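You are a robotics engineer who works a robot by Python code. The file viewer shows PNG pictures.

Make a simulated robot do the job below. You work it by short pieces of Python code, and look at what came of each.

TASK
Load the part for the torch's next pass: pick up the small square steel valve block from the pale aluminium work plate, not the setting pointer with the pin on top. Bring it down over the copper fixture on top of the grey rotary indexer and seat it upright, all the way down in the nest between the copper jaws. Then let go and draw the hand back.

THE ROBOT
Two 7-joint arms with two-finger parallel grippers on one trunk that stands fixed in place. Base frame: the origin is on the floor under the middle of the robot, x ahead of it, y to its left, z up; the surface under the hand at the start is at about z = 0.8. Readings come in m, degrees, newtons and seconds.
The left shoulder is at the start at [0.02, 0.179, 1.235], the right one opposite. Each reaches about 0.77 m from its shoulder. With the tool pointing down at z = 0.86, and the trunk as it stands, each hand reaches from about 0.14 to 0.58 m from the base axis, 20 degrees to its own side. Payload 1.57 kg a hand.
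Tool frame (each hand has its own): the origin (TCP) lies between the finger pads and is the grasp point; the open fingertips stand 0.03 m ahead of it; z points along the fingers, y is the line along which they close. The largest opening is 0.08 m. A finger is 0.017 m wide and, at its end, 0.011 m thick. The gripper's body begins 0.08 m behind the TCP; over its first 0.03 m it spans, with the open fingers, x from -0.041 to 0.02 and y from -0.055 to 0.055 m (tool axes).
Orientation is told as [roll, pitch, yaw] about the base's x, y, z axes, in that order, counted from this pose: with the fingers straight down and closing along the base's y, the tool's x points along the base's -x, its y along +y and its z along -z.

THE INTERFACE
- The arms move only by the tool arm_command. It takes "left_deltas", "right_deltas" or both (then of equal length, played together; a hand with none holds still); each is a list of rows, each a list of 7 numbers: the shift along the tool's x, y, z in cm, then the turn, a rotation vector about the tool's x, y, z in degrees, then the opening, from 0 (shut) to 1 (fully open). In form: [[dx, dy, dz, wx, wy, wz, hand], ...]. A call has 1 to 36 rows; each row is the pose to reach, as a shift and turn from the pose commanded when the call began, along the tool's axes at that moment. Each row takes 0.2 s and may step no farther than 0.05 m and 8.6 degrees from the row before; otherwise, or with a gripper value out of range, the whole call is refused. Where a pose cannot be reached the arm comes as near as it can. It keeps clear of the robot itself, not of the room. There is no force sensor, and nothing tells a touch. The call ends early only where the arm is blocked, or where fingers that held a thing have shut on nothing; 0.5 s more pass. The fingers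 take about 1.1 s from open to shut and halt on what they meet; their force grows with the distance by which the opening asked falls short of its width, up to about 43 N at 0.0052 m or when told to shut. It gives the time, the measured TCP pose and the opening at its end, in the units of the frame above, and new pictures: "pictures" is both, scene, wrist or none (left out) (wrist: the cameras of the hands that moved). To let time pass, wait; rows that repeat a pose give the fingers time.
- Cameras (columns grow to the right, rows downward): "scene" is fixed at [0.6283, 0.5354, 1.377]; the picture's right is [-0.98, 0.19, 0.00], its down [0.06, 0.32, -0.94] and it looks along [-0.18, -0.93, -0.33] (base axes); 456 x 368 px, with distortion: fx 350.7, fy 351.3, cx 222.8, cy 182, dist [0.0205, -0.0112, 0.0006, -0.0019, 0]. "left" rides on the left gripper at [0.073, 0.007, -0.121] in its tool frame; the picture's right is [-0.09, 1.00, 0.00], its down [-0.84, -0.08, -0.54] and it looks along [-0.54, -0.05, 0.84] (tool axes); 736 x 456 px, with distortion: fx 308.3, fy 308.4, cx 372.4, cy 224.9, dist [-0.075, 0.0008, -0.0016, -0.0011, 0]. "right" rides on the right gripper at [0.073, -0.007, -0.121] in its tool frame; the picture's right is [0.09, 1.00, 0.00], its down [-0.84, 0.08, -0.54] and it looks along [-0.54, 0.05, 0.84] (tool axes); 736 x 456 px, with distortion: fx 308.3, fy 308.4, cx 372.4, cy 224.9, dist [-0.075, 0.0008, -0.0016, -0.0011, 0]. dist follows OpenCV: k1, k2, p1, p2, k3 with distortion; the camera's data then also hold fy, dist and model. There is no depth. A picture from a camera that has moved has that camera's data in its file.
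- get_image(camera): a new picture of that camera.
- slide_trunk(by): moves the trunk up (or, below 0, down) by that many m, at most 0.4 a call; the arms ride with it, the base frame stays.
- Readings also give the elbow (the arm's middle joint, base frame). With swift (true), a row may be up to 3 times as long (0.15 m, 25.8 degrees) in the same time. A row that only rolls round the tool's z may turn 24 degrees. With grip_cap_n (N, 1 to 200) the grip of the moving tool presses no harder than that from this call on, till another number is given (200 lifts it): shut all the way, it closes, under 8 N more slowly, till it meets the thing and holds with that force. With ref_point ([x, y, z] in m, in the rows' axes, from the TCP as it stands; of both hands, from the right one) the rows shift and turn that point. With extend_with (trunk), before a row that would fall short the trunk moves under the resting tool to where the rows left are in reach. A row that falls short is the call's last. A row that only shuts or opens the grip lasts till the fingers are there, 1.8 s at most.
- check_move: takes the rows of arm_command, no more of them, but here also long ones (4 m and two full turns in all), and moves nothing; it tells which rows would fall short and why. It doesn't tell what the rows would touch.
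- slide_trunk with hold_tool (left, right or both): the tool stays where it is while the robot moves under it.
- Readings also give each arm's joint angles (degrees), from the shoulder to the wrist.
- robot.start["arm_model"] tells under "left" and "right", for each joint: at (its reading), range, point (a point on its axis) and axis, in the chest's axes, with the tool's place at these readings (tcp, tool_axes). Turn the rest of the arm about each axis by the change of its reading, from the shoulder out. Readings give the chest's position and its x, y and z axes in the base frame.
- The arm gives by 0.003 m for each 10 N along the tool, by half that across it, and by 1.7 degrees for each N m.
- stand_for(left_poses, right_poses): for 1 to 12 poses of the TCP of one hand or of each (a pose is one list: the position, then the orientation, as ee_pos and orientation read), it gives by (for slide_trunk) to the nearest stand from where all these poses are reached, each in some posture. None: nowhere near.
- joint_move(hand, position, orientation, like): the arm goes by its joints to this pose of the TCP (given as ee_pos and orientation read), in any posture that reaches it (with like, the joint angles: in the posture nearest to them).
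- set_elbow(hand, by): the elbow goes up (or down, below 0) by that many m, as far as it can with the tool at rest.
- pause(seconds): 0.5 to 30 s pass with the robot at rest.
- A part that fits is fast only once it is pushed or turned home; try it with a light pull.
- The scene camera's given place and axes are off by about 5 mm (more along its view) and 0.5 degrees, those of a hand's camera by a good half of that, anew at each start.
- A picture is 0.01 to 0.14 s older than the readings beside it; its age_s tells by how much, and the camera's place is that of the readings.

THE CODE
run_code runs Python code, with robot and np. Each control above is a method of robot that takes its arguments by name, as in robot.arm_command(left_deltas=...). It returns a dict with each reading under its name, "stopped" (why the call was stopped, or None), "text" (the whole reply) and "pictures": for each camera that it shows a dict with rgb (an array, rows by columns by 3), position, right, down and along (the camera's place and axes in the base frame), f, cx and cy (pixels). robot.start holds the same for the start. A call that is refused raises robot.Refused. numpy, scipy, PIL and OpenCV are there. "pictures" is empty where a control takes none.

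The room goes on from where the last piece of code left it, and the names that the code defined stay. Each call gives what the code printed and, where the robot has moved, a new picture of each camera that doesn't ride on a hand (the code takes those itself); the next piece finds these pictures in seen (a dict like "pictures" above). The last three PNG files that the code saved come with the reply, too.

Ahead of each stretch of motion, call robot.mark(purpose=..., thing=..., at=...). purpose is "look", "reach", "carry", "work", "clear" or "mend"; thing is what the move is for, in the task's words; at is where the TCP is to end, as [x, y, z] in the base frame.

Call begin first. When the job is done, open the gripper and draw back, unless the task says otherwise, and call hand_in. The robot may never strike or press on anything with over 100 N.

Request:
begin()

```text
The code runs in /workdir/runs/start0.
time_s: 0.0
left_ee_pos: [0.4009, 0.0075, 1.3242]
left_orientation: [0.0, -0.1, 0.1]
left_width: 0.0799
left_joint angles: [126.0, 9.1, -85.6, 59.7, 117.9, -115.2, 58.5]
left_elbow: [0.2561, 0.1989, 1.4103]
right_ee_pos: [0.3348, -0.4444, 1.3766]
right_orientation: [-0.1, 0.1, 0.0]
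right_width: 0.0799
right_joint angles: [140.6, 8.6, 96.1, 43.8, 43.1, 115.2, 119.4]
right_elbow: [0.2046, -0.2506, 1.4531]
trunk travel left (down, up): [-0.289, 0.281]
chest position: [-0.0002, -0.0008, 1.2356]
chest axes: [[1.0, 0.0002, 0.0], [-0.0002, 1.0, 0.0], [0.0, 0.0, 1.0]]
at 0 s; pictures: scene
```

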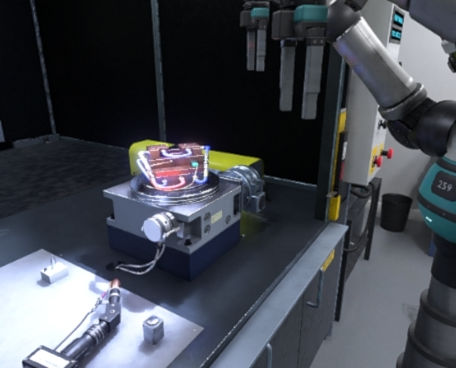

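```python
from PIL import Image
import cv2
print(robot.start.keys())
print(robot.start['arm_model'])
def save(p,name,s=1,crop=None):
    im=Image.fromarray(p['rgb'])
    if crop: im=im.crop(crop)
    im=im.resize((int(im.width*s),int(im.height*s)),Image.LANCZOS); im.save(name)
P={}
for c in ['scene','left','right']:
    r=robot.get_image(camera=c); P[c]=r['pictures'][c]
    print({k:v for k,v in P[c].items() if k!='rgb'})
save(P['scene'],'s.png',3); save(P['left'],'l.png',2); save(P['right'],'r.png',2)
```

```text
dict_keys(['stopped', 'text', 'time_s', 'left_ee_pos', 'left_orientation', 'left_width', 'left_joint angles', 'left_elbow', 'right_ee_pos', 'right_orientation', 'right_width', 'right_joint angles', 'right_elbow', 'trunk travel left (down, up)', 'chest position', 'chest axes', 'pictures', 'arm_model'])
{'left': {'at': [125.95, 9.06, -85.63, 59.68, 117.89, -115.17, 58.51], 'range': [[-66.0, 170.0], [-23.0, 147.0], [-147.0, 147.0], [2.0, 144.0], [-164.0, 164.0], [-115.0, 115.0], [-172.0, 172.0]], 'point': [[0.02, 0.1132, 0.0], [0.02, 0.1792, 0.0], [0.0898, 0.193, 0.0506], [0.2551, 0.1972, 0.1732], [0.3143, 0.1488, 0.2218], [0.4011, 0.008, 0.2995], [0.4011, 0.008, 0.2445]], 'axis': [[0.0, -1.0, 0.0], [-0.5871, 0.0, 0.8095], [-0.7994, -0.1575, -0.5798], [0.5951, -0.0752, -0.8001], [-0.4747, 0.7705, -0.4255], [-0.8515, -0.5243, 0.0006], [0.0004, 0.0005, 1.0]], 'slides': [False, False, False, False, False, False, False], 'tcp': [0.401, 0.0079, 0.0895], 'tool_axes': [[-1.0, -0.0023, 0.0004], [-0.0023, 1.0, -0.0005], [-0.0004, -0.0005, -1.0]]}, 'right': {'at': [140.65, 8.55, 96.11, 43.78, 43.11, 115.16, 119.43], 'range': [[-66.0, 170.0], [-23.0, 147.0], [-147.0, 147.0], [2.0, 144.0], [-164.0, 164.0], [-115.0, 115.0], [-172.0, 172.0]], 'point': [[0.02, -0.1132, 0.0], [0.02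, -0.1792, 0.0], [0.0748, -0.1922, 0.0668], [0.2023, -0.2504, 0.2175], [0.253, -0.3009, 0.2729], [0.3343, -0.4449, 0.3508], [0.3344, -0.445, 0.2958]], 'axis': [[0.0, -1.0, 0.0], [0.7733, 0.0, -0.6341], [0.627, -0.1487, 0.7647], [0.7789, 0.1053, -0.6182], [0.4448, -0.7876, 0.4263], [0.8707, 0.4917, -0.0001], [0.0006, -0.0011, -1.0]], 'slides': [False, False, False, False, False, False, False], 'tcp': [0.3345, -0.4451, 0.1408], 'tool_axes': [[-1.0, -0.0004, -0.0006], [-0.0004, 1.0, -0.0011], [0.0006, -0.0011, -1.0]]}}
{'position': array([0.6283, 0.5354, 1.377 ]), 'right': array([-0.9811,  0.1934,  0.    ]), 'down': array([ 0.0639,  0.3243, -0.9438]), 'along': array([-0.1826, -0.926 , -0.3305]), 'f': 350.7, 'cx': 222.8, 'cy': 182.0, 'fy': 351.3, 'dist': array([ 0.0205, -0.0112,  0.0006, -0.0019,  0.    ]), 'model': 'radial', 'age_s': 0.077}
{'position': array([0.3269, 0.0133, 1.4456]), 'right': array([8.94e-02, 9.96e-01, 8.00e-04]), 'down': array([ 0.8366, -0.0755,  0.5425]), 'along': array([ 0.5404, -0.0479, -0.8401]), 'f': 308.3, 'cx': 372.4, 'cy': 224.9, 'fy': 308.4, 'dist': array([-0.075 ,  0.0008, -0.0016, -0.0011,  0.    ]), 'model': 'radial', 'age_s': 0.026}
{'position': array([ 0.2627, -0.4504,  1.4979]), 'right': array([-9.300e-02,  9.957e-01, -9.000e-04]), 'down': array([0.8361, 0.0787, 0.5431]), 'along': array([ 0.5407,  0.0498, -0.8397]), 'f': 308.3, 'cx': 372.4, 'cy': 224.9, 'fy': 308.4, 'dist': array([-0.075 ,  0.0008, -0.0016, -0.0011,  0.    ]), 'model': 'radial', 'age_s': 0.05}
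at 0 s; pictures: s.png, l.png, r.png
```

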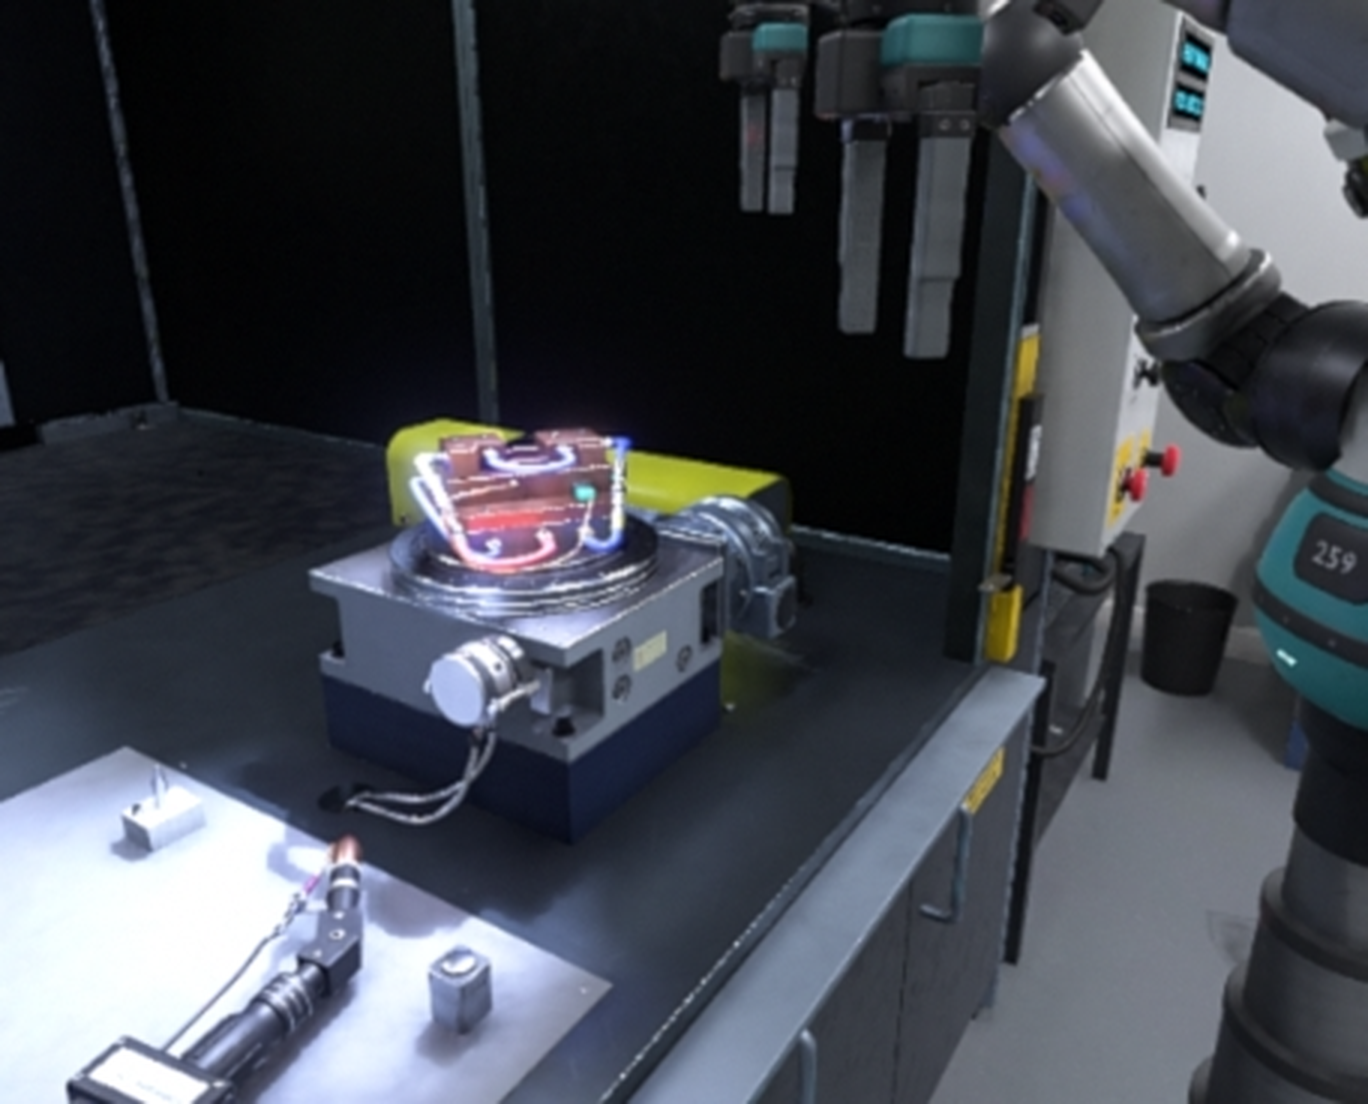

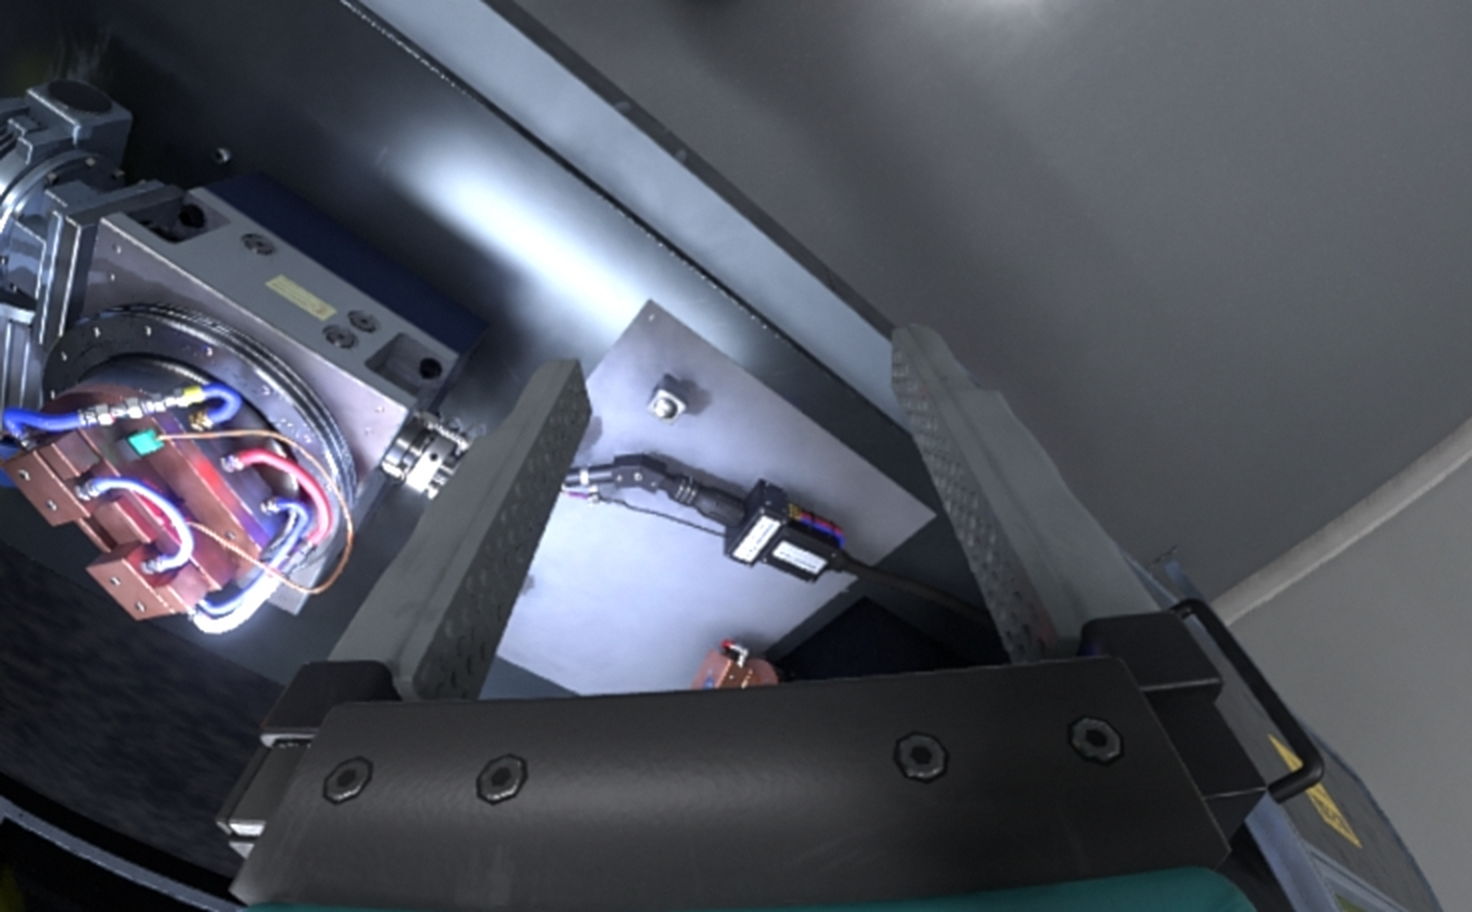

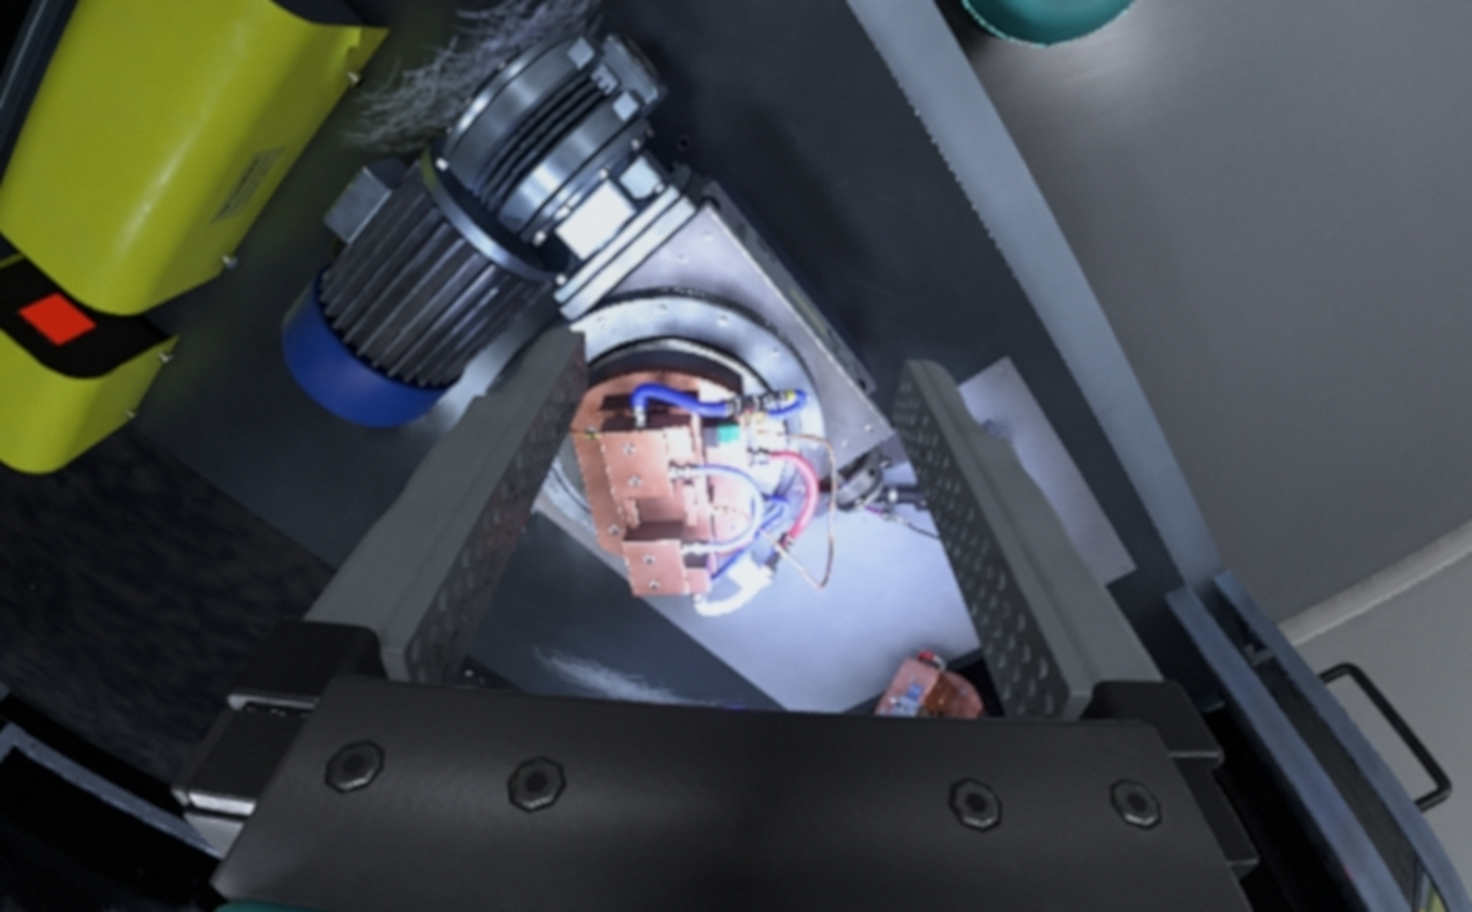

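```python
def Kd(p): return np.array([[p['f'],0,p['cx']],[0,p['fy'],p['cy']],[0,0,1.]]), np.array(p['dist'],float)
def ray(p,uv):
    K,d=Kd(p)
    x=cv2.undistortPointsIter(np.array([[uv]],float),K,d,None,None,(3,50,1e-9))[0,0]
    v=x[0]*p['right']+x[1]*p['down']+p['along']; return np.array(p['position']),v/np.linalg.norm(v)
def proj(p,X):
    K,d=Kd(p); X=np.atleast_2d(X)-p['position']
    C=np.stack([X@p['right'],X@p['down'],X@p['along']],1)
    return cv2.projectPoints(C,np.zeros(3),np.zeros(3),K,d)[0][:,0]
def onz(p,uv,z):
    o,v=ray(p,uv); return o+v*(z-o[2])/v[2]
def tri(obs):
    A=np.zeros((3,3));b=np.zeros(3);rs=[]
    for p,uv in obs:
        o,v=ray(p,uv);M=np.eye(3)-np.outer(v,v);A+=M;b+=M@o;rs.append((o,M))
    X=np.linalg.solve(A,b); return X,[round(float(np.linalg.norm(M@(X-o))),4) for o,M in rs]
from PIL import ImageDraw
def zoom(p,box,s,name,pts=None,step=10,gamma=1,lines=None):
    a=p['rgb']
    if gamma!=1: a=(255*(a/255.)**gamma).astype(np.uint8)
    im=Image.fromarray(a).crop(box); im=im.resize((im.width*s,im.height*s),Image.BICUBIC)
    d=ImageDraw.Draw(im)
    f=lambda u,v:((u-box[0]+.5)*s,(v-box[1]+.5)*s)
    for u in range((box[0]//step+1)*step,box[2],step):
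        x,_=f(u,0); d.line([x,0,x,8],fill=(255,255,0)); d.text((x+2,8),str(u),fill=(255,255,0))
    for v in range((box[1]//step+1)*step,box[3],step):
        _,y=f(0,v); d.line([0,y,8,y],fill=(255,255,0)); d.text((10,y-4),str(v),fill=(255,255,0))
    if pts is not None:
        for u,v in pts:
            x,y=f(u,v); d.ellipse([x-3,y-3,x+3,y+3],outline=(0,255,0))
    if lines is not None:
        for L in lines:
            d.line([f(*q) for q in L],fill=(0,255,0))
    im.save(name)
zoom(P['scene'],(125,130,225,200),12,'a.png')
zoom(P['left'],(0,190,140,330),8,'b.png')
zoom(P['right'],(275,180,405,315),8,'c.png')
```

```text
at 0 s; pictures: a.png, b.png, c.png
```

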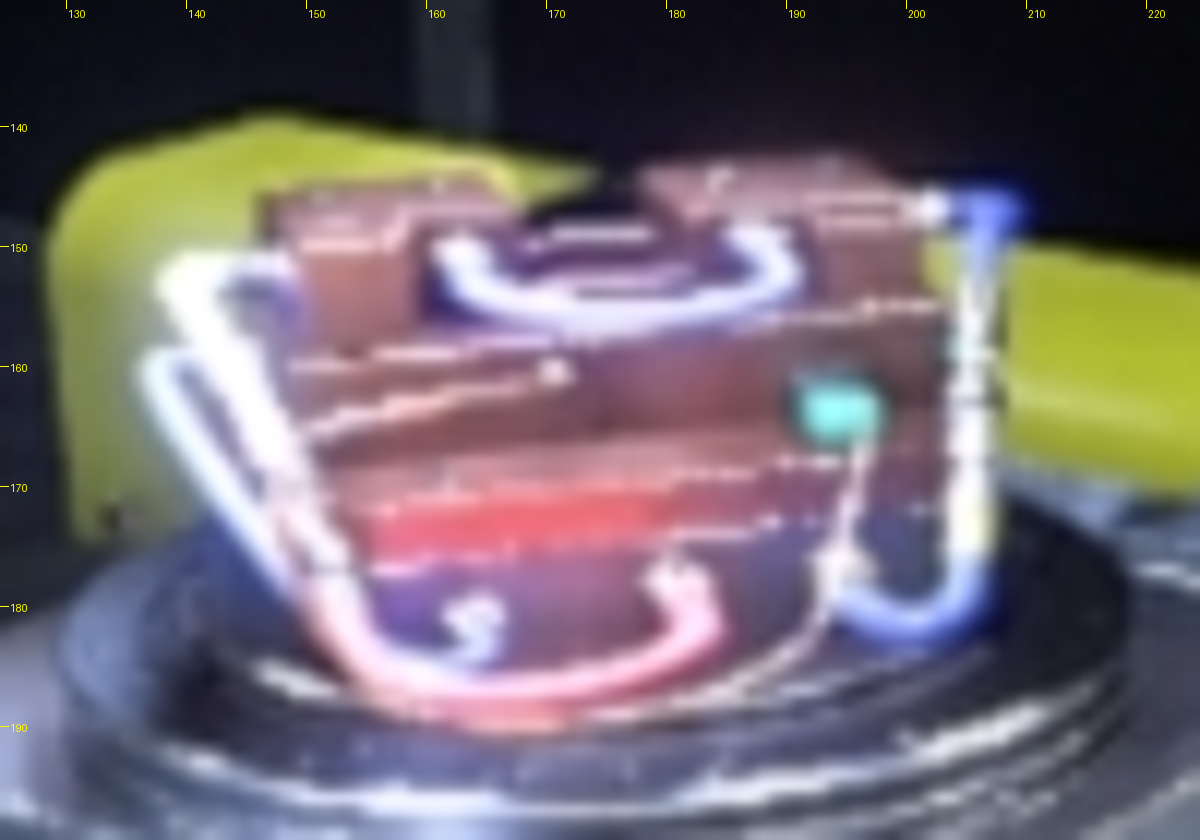

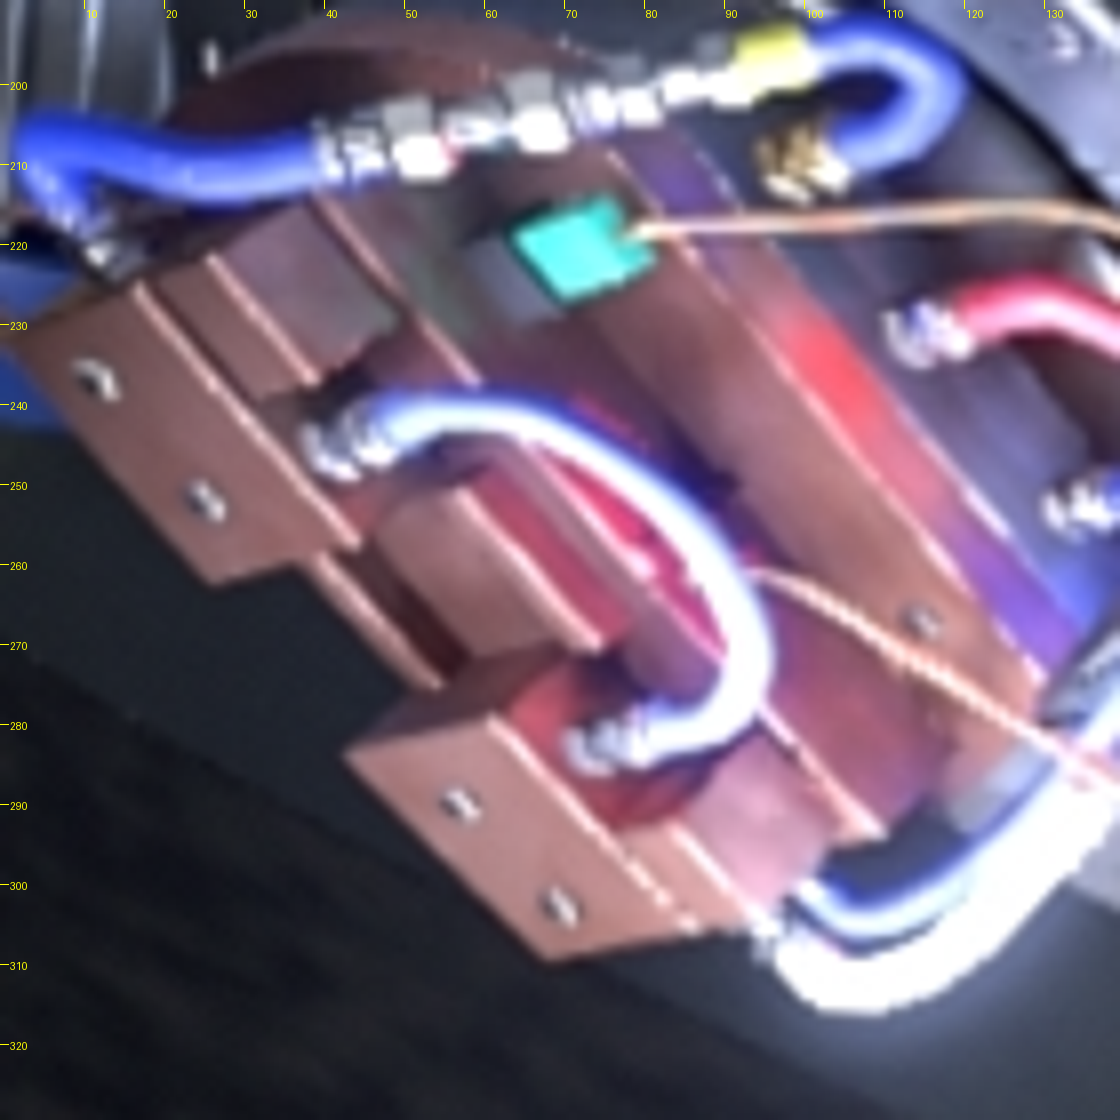

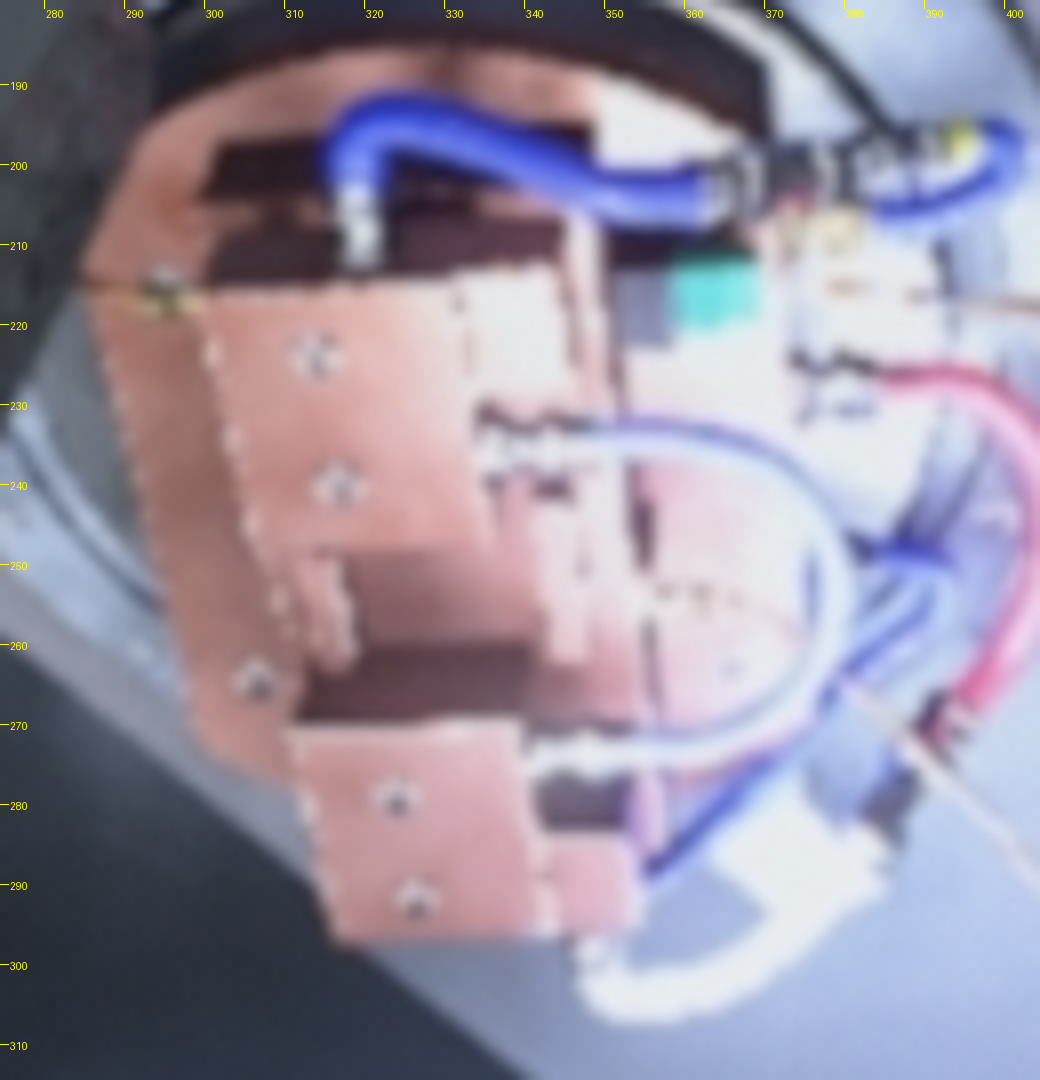

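```python
zoom(P['scene'],(130,305,180,355),18,'a.png',step=5)
zoom(P['left'],(312,175,362,225),18,'b.png',step=5)
zoom(P['scene'],(30,245,80,295),18,'c.png',step=5)
print(tri([(P['scene'],(153,320)),(P['left'],(333,203))]))
print(tri([(P['scene'],(203.5,328.5)),(P['left'],(325,149.5))]))
```

```text
(array([ 0.65383711, -0.10530804,  0.83953848]), [0.003, 0.003])
(array([ 0.54386191, -0.11038008,  0.79368699]), [0.002, 0.002])
at 0 s; pictures: a.png, b.png, c.png
```

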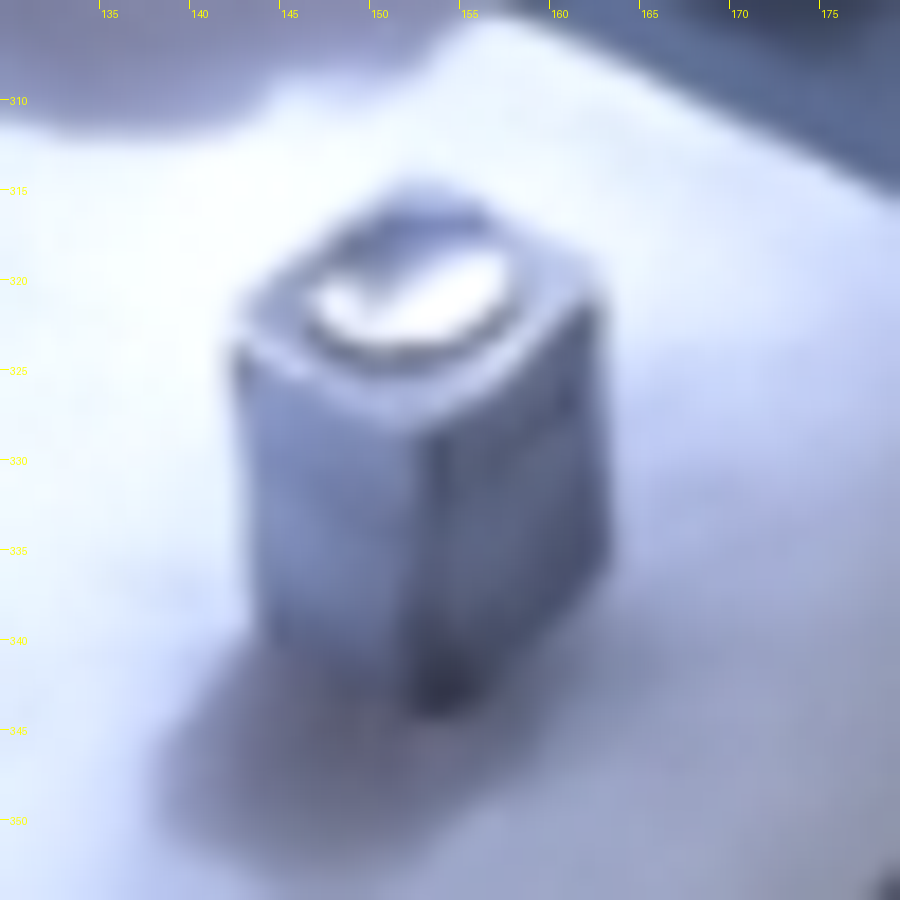

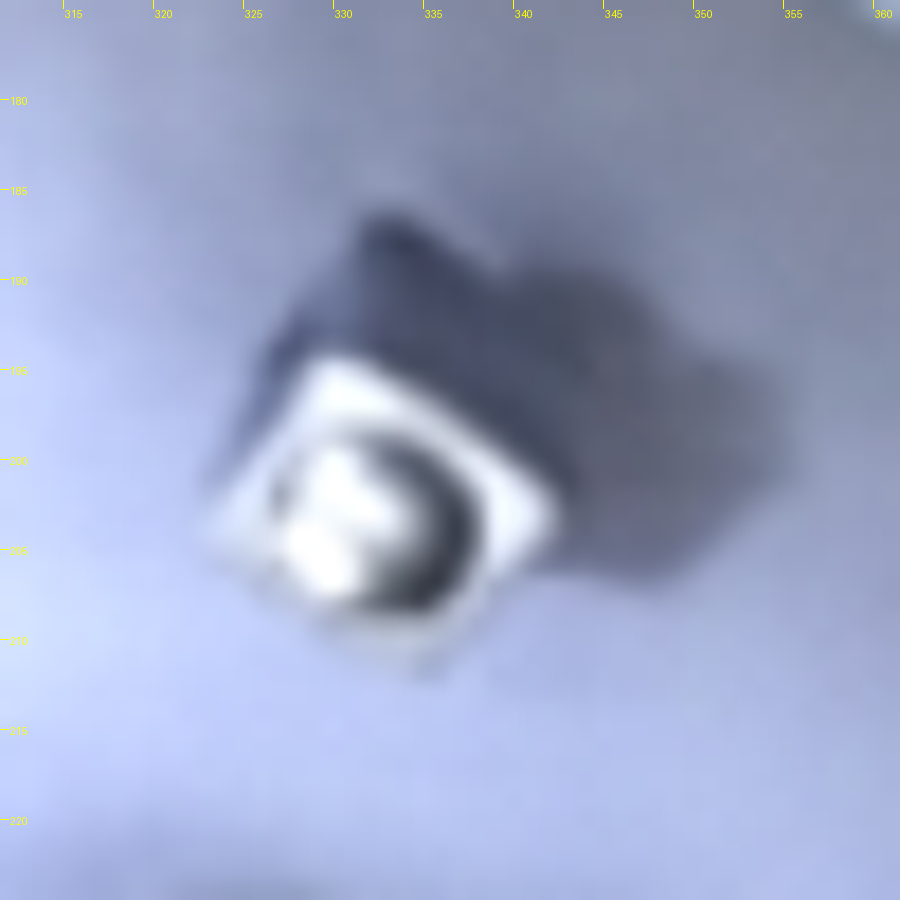

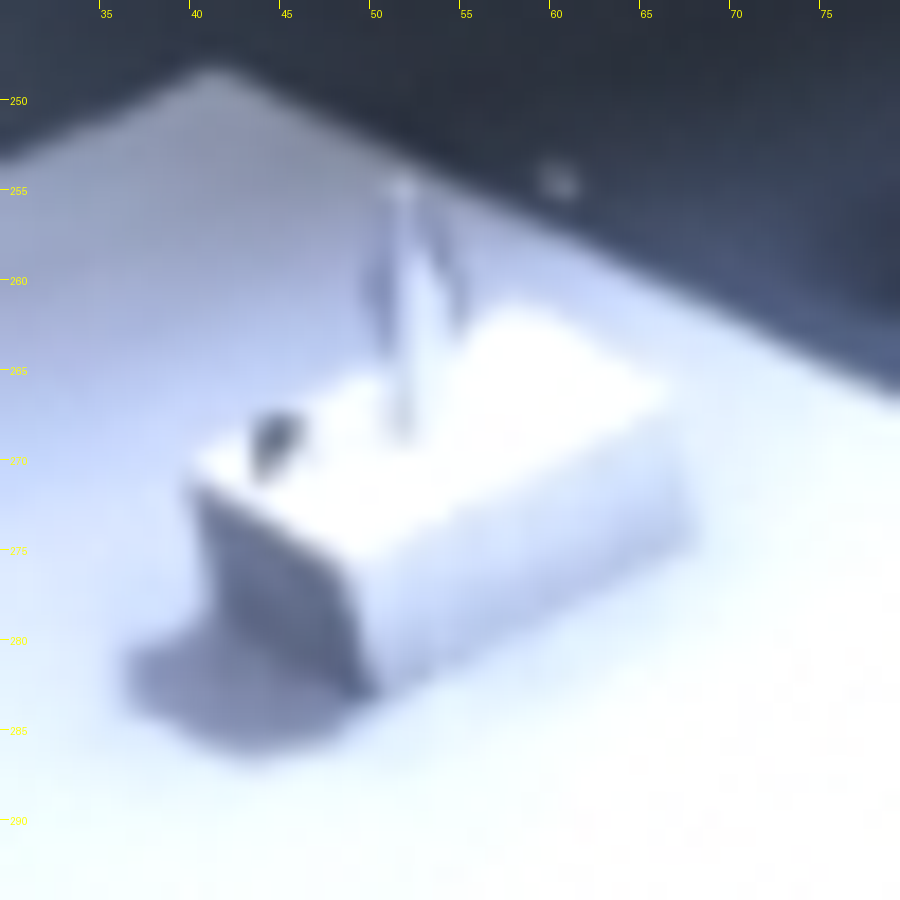

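```python
np.set_printoptions(precision=4,suppress=True)
S,L,R=P['scene'],P['left'],P['right']
feat={'s1':((11.5,236.8),(314,224)),'s2':((25,252),(317,240.5)),'s3':((57,290),(324,279.5)),'s4':((69.3,302.8),(326.6,292)),
'Ain_far':((26,262.7),(306.5,248.5)),'Ain_near':((44.5,257.7),(335.5,248)),'Bin_far':((42.3,283.7),(310.3,270.7)),'Bin_near':((61,279),(339.5,269.5)),
'Bout_far':((68,310),(316.3,297.3)),'Bout_near':((87,306),(343,296.5)),'Aout_near':((16.5,225),(331.5,214)),'green':((72,220.5),(363.5,216))}
F={}
for k,(a,b) in feat.items():
    X,e=tri([(L,a),(R,b)]);F[k]=X;print(k,X,e,proj(S,X))
print('block')
for uv in [(329.5,193.5),(343.3,202.5),(335,213),(322,204)]: print(onz(L,uv,0.835))
for uv in [(152.8,314),(163.5,320),(152.7,328.5),(142,322.5)]: print(onz(S,uv,0.835))
for uv in [(163.5,336),(153.7,344.7),(143.7,339.5)]: print(onz(S,uv,0.795))
```

```text
s1 [ 0.5002 -0.51    1.1386] [0.0, 0.0] [[197.7087 141.8772]]
s2 [ 0.5277 -0.5059  1.1384] [0.0004, 0.0004] [[188.8245 142.606 ]]
s3 [ 0.5988 -0.4949  1.1423] [0.0007, 0.0007] [[165.1072 143.1766]]
s4 [ 0.6258 -0.4906  1.1425] [0.0005, 0.0005] [[155.7951 143.8376]]
Ain_far [ 0.5465 -0.5219  1.1368] [0.0007, 0.0007] [[182.1603 142.249 ]]
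Ain_near [ 0.5406 -0.4792  1.1365] [0.0001, 0.0001] [[185.4222 145.4335]]
Bin_far [ 0.5855 -0.5164  1.1405] [0.0002, 0.0002] [[169.2972 141.9821]]
Bin_near [ 0.5777 -0.4716  1.141 ] [0.0002, 0.0002] [[172.816  145.0878]]
Bout_far [ 0.6426 -0.5077  1.1407] [0.0003, 0.0003] [[149.9589 143.3727]]
Bout_near [ 0.6355 -0.464   1.1405] [0.0005, 0.0005] [[152.5385 146.7629]]
Aout_near [ 0.483  -0.4862  1.1371] [0.0003, 0.0003] [[204.4321 143.8571]]
green [ 0.5066 -0.4415  1.0954] [0.0004, 0.0004] [[198.8653 161.7313]]
block
[ 0.6287 -0.1087  0.835 ]
[ 0.654  -0.0814  0.835 ]
[ 0.6795 -0.1043  0.835 ]
[ 0.6534 -0.13    0.835 ]
[ 0.6568 -0.1332  0.835 ]
[ 0.6339 -0.109   0.835 ]
[ 0.6573 -0.0876  0.835 ]
[ 0.68   -0.1105  0.835 ]
[ 0.6361 -0.1055  0.795 ]
[ 0.6576 -0.0843  0.795 ]
[ 0.679  -0.1037  0.795 ]
at 0 s; pictures: none, as the robot has not moved
```

```python
zt=1.139
for nm,p,uvs in [('R',R,[(306.5,248.5),(335.5,248),(310.3,270.7),(339.5,269.5),(316.3,297.3),(343,296.5),(299.5,215.5),(331.5,214),(314,224),(317,240.5),(324,279.5),(326.6,292)]),('L',L,[(26,262.7),(44.5,257.7),(42.3,283.7),(61,279),(68,310),(87,306),(16.5,225),(11.5,236.8),(25,252),(57,290),(69.3,302.8)])]:
    a=np.radians(8.8);U=np.array([np.cos(a),np.sin(a),0]);V=np.array([-np.sin(a),np.cos(a),0]);N0=np.array([0.5628,-0.4985,zt])
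    loc=lambda X:np.array([(X-N0)@U,(X-N0)@V,X[2]-zt])
    print(nm);[print(uv,loc(onz(p,uv,zt))) for uv in uvs]
def onplane(p,uv,X0,n):
    o,v=ray(p,uv);return o+v*((X0-o)@n)/(v@n)
XB=onz(R,(325,270),zt)
print('floor R',[loc(onplane(R,uv,XB,U)) for uv in [(319,260),(340,259.5),(316,263),(345,262)]])
XB=onz(L,(61,279),zt)
print('floor L',[loc(onplane(L,uv,XB,U)) for uv in [(57.5,272.5),(54,275),(74,270.5),(69,270)]])
# indexer corners
for k,obs in {'near top':[(S,(189,217)),(L,(205.5,204))],'right top':[(S,(240.5,184)),(L,(52,108)),(R,(353,102))],'near bot':[(S,(190.5,281)),(L,(245,162))],'left top':[(S,(103,190.5)),(L,(149,306))],'torch tip':[(S,(115,282)),(L,(270,240))],'torch bolt':[(S,(112.5,311)),(L,(319.5,238.5))],'label':[(S,(52,360)),(L,(378,269))],'enc':[(S,(153,228)),(L,(226,238))]}.items(): print(k,tri(obs))
zoom(R,(295,235,360,285),16,'a.png',step=5,gamma=1.6)
zoom(L,(20,240,95,295),14,'b.png',step=5,gamma=.8)
```

```text
R
(306.5, 248.5) [-0.0222 -0.0197  0.    ]
(335.5, 248) [-0.0207  0.023   0.    ]
(310.3, 270.7) [ 0.0207 -0.0215  0.    ]
(339.5, 269.5) [0.0208 0.0238 0.    ]
(316.3, 297.3) [ 0.0789 -0.0217  0.    ]
(343, 296.5) [0.0793 0.0225 0.    ]
(299.5, 215.5) [-0.0787 -0.0193  0.    ]
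(331.5, 214) [-0.0785  0.0248  0.    ]
(314, 224) [-0.0639 -0.0016  0.    ]
(317, 240.5) [-0.0357 -0.0019  0.    ]
(324, 279.5) [ 0.0401 -0.0031  0.    ]
(326.6, 292) [ 0.0676 -0.0029  0.    ]
L
(26, 262.7) [-0.0199 -0.0175  0.    ]
(44.5, 257.7) [-0.0202  0.0268  0.    ]
(42.3, 283.7) [ 0.0209 -0.0242  0.    ]
(61, 279) [0.0198 0.0211 0.    ]
(68, 310) [ 0.0791 -0.0248  0.    ]
(87, 306) [0.0777 0.0211 0.    ]
(16.5, 225) [-0.0771  0.0272  0.    ]
(11.5, 236.8) [-0.0637 -0.001   0.    ]
(25, 252) [-0.0365 -0.0004  0.    ]
(57, 290) [ 0.0374 -0.0069  0.    ]
(69.3, 302.8) [ 0.0654 -0.0074  0.    ]
floor R [array([ 0.0205, -0.0116, -0.025 ]), array([ 0.0205,  0.0225, -0.0239]), array([ 0.0205, -0.0153, -0.0178]), array([ 0.0205,  0.0311, -0.0171])]
floor L [array([ 0.0198, -0.0121, -0.0226]), array([ 0.0198, -0.0144, -0.0171]), array([ 0.0198,  0.0321, -0.017 ]), array([ 0.0198,  0.0154, -0.0221])]
near top (array([ 0.553 , -0.2957,  0.9896]), [0.001, 0.001])
right top (array([ 0.3646, -0.4735,  1.0039]), [0.0079, 0.0037, 0.0043])
near bot (array([ 0.554 , -0.2949,  0.7954]), [0.0019, 0.0019])
left top (array([ 0.7928, -0.5322,  0.9919]), [0.0021, 0.0021])
torch tip (array([ 0.7498, -0.2811,  0.8278]), [0.0033, 0.0033])
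torch bolt (array([ 0.744 , -0.1519,  0.8417]), [0.0011, 0.0011])
label (array([ 0.8364, -0.0178,  0.8582]), [0.0004, 0.0004])
enc (array([ 0.6453, -0.3031,  0.9624]), [0.0024, 0.0024])
at 0 s; pictures: a.png, b.png
```

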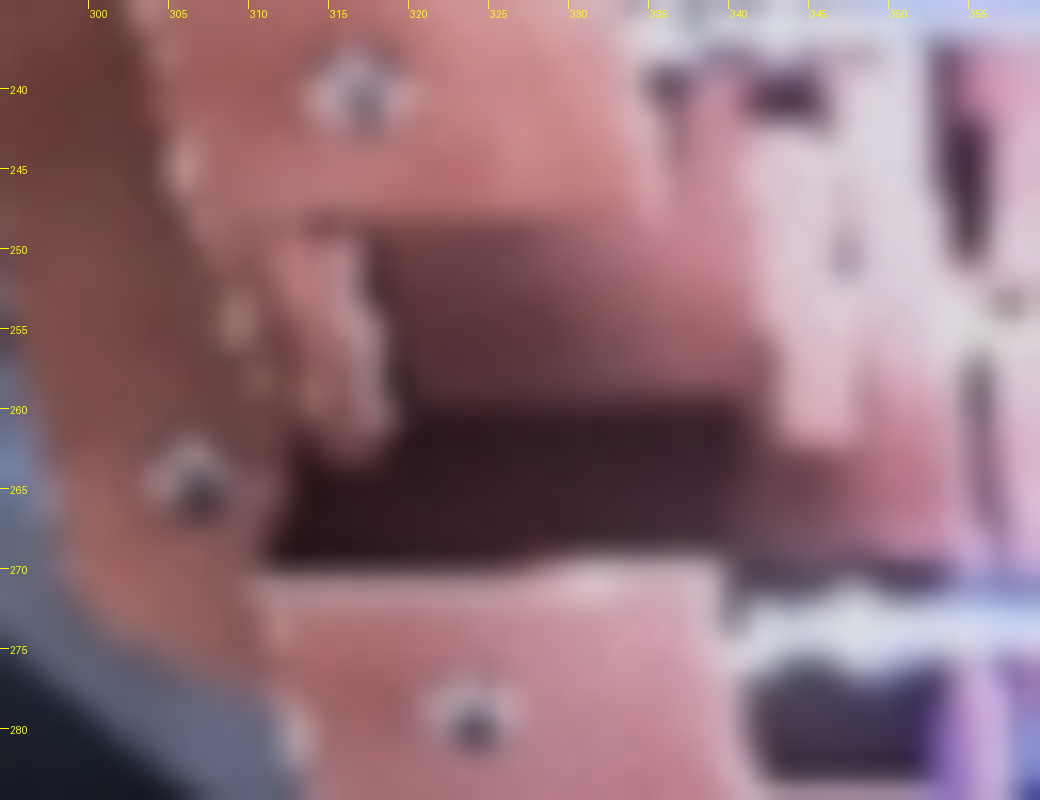

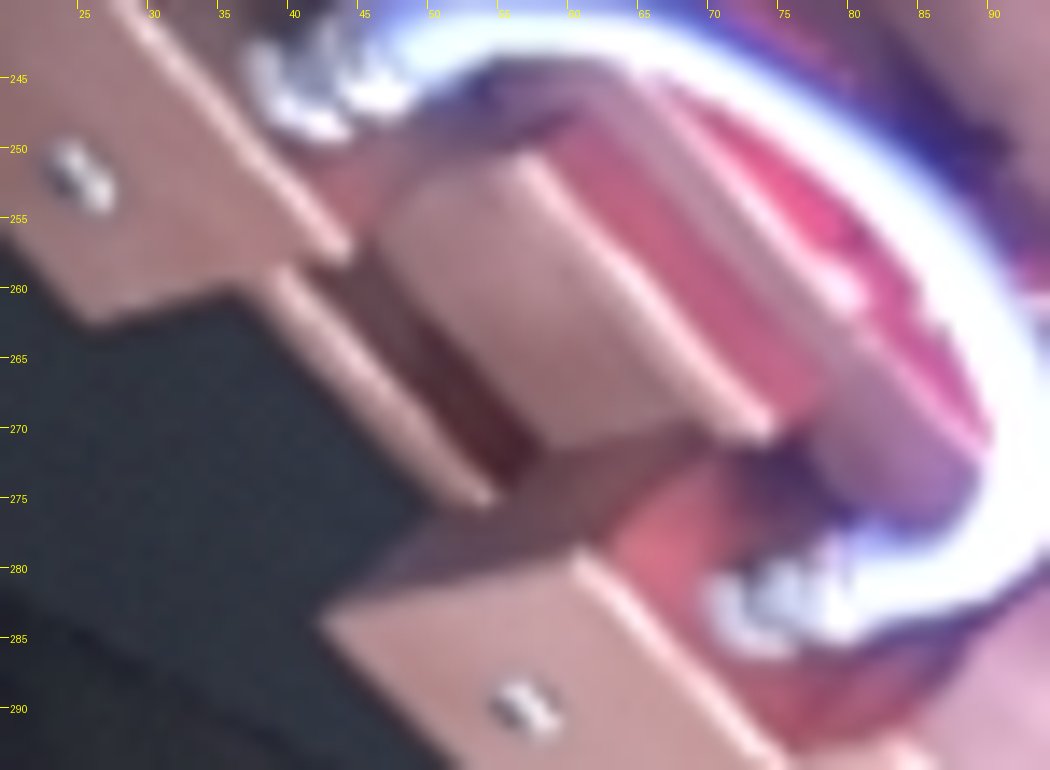

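```python
from scipy.spatial.transform import Rotation as Ro, Slerp
from scipy.optimize import least_squares
R0=np.diag([-1.,1,-1])
def ori2R(o): return Ro.from_euler('xyz',o,degrees=True).as_matrix()@R0
def R2ori(M): return Ro.from_matrix(M@R0.T).as_euler('xyz',degrees=True)
def toolR(head,t,top=True):
    h=np.radians(head);t=np.radians(t);f=np.array([np.cos(h),np.sin(h),0]);Z=np.array([0,0,1.])
    z=np.sin(t)*f-np.cos(t)*Z; x=np.cos(t)*f+np.sin(t)*Z
    if not top: x=-x
    return np.stack([x,np.cross(z,x),z],1)
AM=robot.start['arm_model']['right']
def fk(q):
    Rm=np.eye(3);t=np.zeros(3);pts=[]
    for i in range(7):
        p=np.array(AM['point'][i]);a=np.array(AM['axis'][i]);a=a/np.linalg.norm(a)
        pts.append(Rm@p+t)
        r=Ro.from_rotvec(a*np.radians(q[i]-AM['at'][i])).as_matrix()
        t=t+Rm@(p-r@p);Rm=Rm@r
    return Rm@np.array(AM['tcp'])+t,Rm@np.array(AM['tool_axes']).T,np.array(pts)
rg=np.array(AM['range'])
def ik(pos,M,cz,q0):
    q0=np.clip(q0,rg[:,0]+.01,rg[:,1]-.01)
    def res(q):
        p,m,_=fk(q);return np.r_[(p+[0,0,cz]-pos)*100,Ro.from_matrix(m@M.T).as_rotvec()*30,(q-q0)*1e-3]
    s=least_squares(res,q0,bounds=(rg[:,0],rg[:,1]));return s.x,np.linalg.norm(s.fun[:6])
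q0=np.array(AM['at'])
for top in (True,False):
  for t in (35,40,45):
    M=toolR(46,t,top);pk=np.array([0.659,-0.103,0.82])-0.03*M[:,2]
    M2=toolR(8,t,top);pl=np.array([0.569,-0.497,1.14])-0.03*M2[:,2]
    q,e=ik(pk,M,1.07,np.array([90,8,90,30,0,50,-60 if top else 100.]));q2,e2=ik(pl,M2,1.235,q)
    print(top,t,q.round(),round(e,2),fk(q)[2][[3,5]]+[0,0,1.07],q2.round(),round(e2,2))
    print('  ',robot.stand_for(right_poses=[list(pk)+list(R2ori(M))])['text'],'|',robot.stand_for(right_poses=[list(pl)+list(R2ori(M2))])['text'])
```

```text
True 35 [ 85.   2. 147.   2.  63.  64. -58.] 1.23 [[ 0.3076 -0.2046  1.0229]
 [ 0.5778 -0.2036  1.017 ]] [121.  24. 132.  43.  63.  65. -68.] 0.0
   by: None | by: 0.1
True 40 [102.  -9. 147.  46.  85.  54. -90.] 0.0 [[ 0.3091 -0.1505  1.1045]
 [ 0.5517 -0.2139  1.0038]] [121.  21. 125.  52.  78.  65. -78.] 0.0
   by: -0.2 | by: 0.1
True 45 [102.  -9. 147.  51.  94.  54. -99.] 0.0 [[ 0.3089 -0.1502  1.1061]
 [ 0.541  -0.225   0.9897]] [121.  19. 124.  58.  87.  64. -86.] 0.0
   by: -0.2 | by: 0.1
False 35 [100.  -8. 147.  39.  75.  55. 101.] 0.0 [[ 0.3102 -0.1537  1.0977]
 [ 0.5634 -0.2021  1.0166]] [120.  23. 127.  43.  68.  67. 111.] 0.0
   by: None | by: 0.1
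False 40 [101.  -9. 147.  46.  85.  54.  90.] 0.0 [[ 0.3092 -0.1506  1.1044]
 [ 0.5518 -0.214   1.0038]] [121.  21. 125.  51.  78.  65. 102.] 0.0
   by: -0.2 | by: 0.1
False 45 [102.  -9. 147.  51.  94.  54.  81.] 0.0 [[ 0.3089 -0.1503  1.106 ]
 [ 0.5411 -0.2251  0.9897]] [121.  19. 124.  58.  87.  64.  94.] 0.0
   by: -0.2 | by: 0.1
at 0 s; pictures: scene
```

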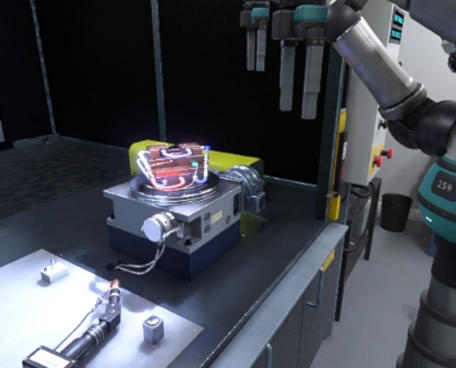

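```python
print('lips',loc(tri([(L,(54,275)),(R,(319,262.5))])[0]),loc(tri([(L,(74,270.5)),(R,(348.5,262.3))])[0]))
T=41
cur={'p':np.array(robot.start['right_ee_pos']),'R':ori2R(robot.start['right_orientation'])}
def rows_for(poses):
    out=[];prev=np.zeros(3)
    for p,M,g in poses:
        d=cur['R'].T@(p-cur['p'])*100; w=Ro.from_matrix(cur['R'].T@M).as_rotvec()
        n=np.linalg.norm(w)
        if n>1:
            w2=w*(n-2*np.pi)/n
            if np.linalg.norm(w2-prev)<np.linalg.norm(w-prev): w=w2
        prev=w
        out.append([float(x) for x in list(d)+list(np.degrees(w))+[g]])
    return out
def prof(n,k=4):
    v=np.array([min(1,(i+.7)/k,(n-i-.3)/k) for i in range(n)]);return np.cumsum(v)/v.sum()
Mg=toolR(46,T)
pre=np.array([0.635,-0.128,1.095])
poses=[]
ax=np.array([np.sin(np.radians(46)),-np.cos(np.radians(46)),0])
for s in prof(32):
    M=Ro.from_rotvec(ax*np.radians(T)*s).as_matrix()@Ro.from_euler('z',226*s,degrees=True).as_matrix()@R0
    poses.append((cur['p']+(pre-cur['p'])*s+np.array([0,0,0.02])*np.sin(np.pi*s),M,1-.2*s))
print(np.abs(poses[-1][1]-Mg).max())
rows=rows_for(poses)
print(robot.check_move(right_deltas=rows)['text'])
q=q0.copy()
for i,(p,M,g) in enumerate(poses):
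    q,e=ik(p,M,1.2356,q)
    if i%4==3: print(q.round(),round(e,2),fk(q)[2][3]+[0,0,1.2356],p)
```

```text
lips [ 0.018  -0.0097 -0.0148] [ 0.0182  0.0371 -0.0136]
7.771561172376096e-16
every row is in reach
[141.   4. 101.  50.  44. 111. 105.] 0.0 [ 0.2074 -0.2294  1.4546] [ 0.3581 -0.4199  1.3596]
[141.  -1. 112.  59.  46. 104.  79.] 0.0 [ 0.2116 -0.201   1.4556] [ 0.4003 -0.3753  1.3278]
[141.  -4. 122.  65.  49.  95.  52.] 0.0 [ 0.2148 -0.1826  1.4539] [ 0.4426 -0.3308  1.2935]
[140.  -5. 132.  69.  52.  85.  24.] 0.0 [ 0.2209 -0.1727  1.4482] [ 0.4849 -0.2862  1.2558]
[138.  -5. 142.  70.  55.  74.  -5.] 0.0 [ 0.2327 -0.1704  1.4363] [ 0.5272 -0.2416  1.2142]
[131.  -7. 147.  69.  64.  67. -38.] 0.0 [ 0.2555 -0.1615  1.4083] [ 0.5695 -0.1971  1.1691]
[121.  -9. 147.  62.  76.  62. -72.] 0.0 [ 0.2815 -0.1483  1.3632] [ 0.6117 -0.1525  1.1216]
[114. -10. 147.  56.  82.  59. -89.] 0.0 [ 0.294  -0.1456  1.3327] [ 0.635 -0.128  1.095]
at 0 s; pictures: scene
```

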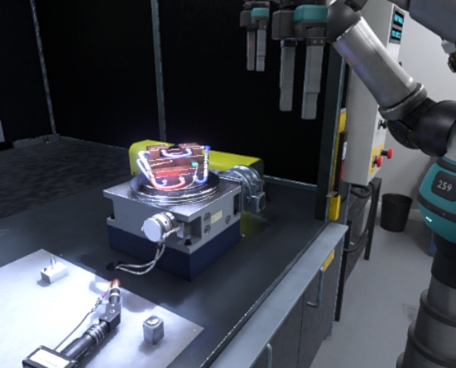

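```python
def go(poses,**kw):
    r=robot.arm_command(right_deltas=rows_for(poses),**kw)
    cur['p'],cur['R']=poses[-1][0].copy(),poses[-1][1].copy()
    print(r['text']);print('aim',cur['p'],R2ori(cur['R']));return r
robot.mark(purpose='reach',thing='steel valve block',at=[float(x) for x in pre])
r1=go(poses,pictures='wrist')
W1=robot.get_image(camera='right')['pictures']['right'];save(W1,'a.png',2)
L1=robot.get_image(camera='left')['pictures']['left'];save(L1,'b.png',2)
```

```text
time_s: 6.9
left_ee_pos: [0.4009, 0.0076, 1.3242]
left_orientation: [0.0, -0.1, 0.2]
left_width: 0.0799
left_joint angles: [125.9, 9.2, -85.6, 59.9, 117.9, -115.1, 58.6]
left_elbow: [0.2555, 0.1995, 1.4106]
right_ee_pos: [0.6355, -0.1276, 1.0958]
right_orientation: [0.2, 41.1, -133.8]
right_width: 0.0649
right_joint angles: [110.3, -14.1, 134.5, 55.6, 93.5, 65.8, -89.5]
right_elbow: [0.2969, -0.1254, 1.3168]
right joints allow a turn about the tool's z of: [260.0, -80.0]
trunk travel left (down, up): [-0.289, 0.281]
chest position: [-0.0002, -0.0006, 1.2358]
chest axes: [[1.0, 0.0, 0.0], [0.0, 1.0, 0.0], [0.0, 0.0, 1.0]]
aim [ 0.635 -0.128  1.095] [   0.   41. -134.]
at 7 s; pictures: scene, a.png, b.png
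```

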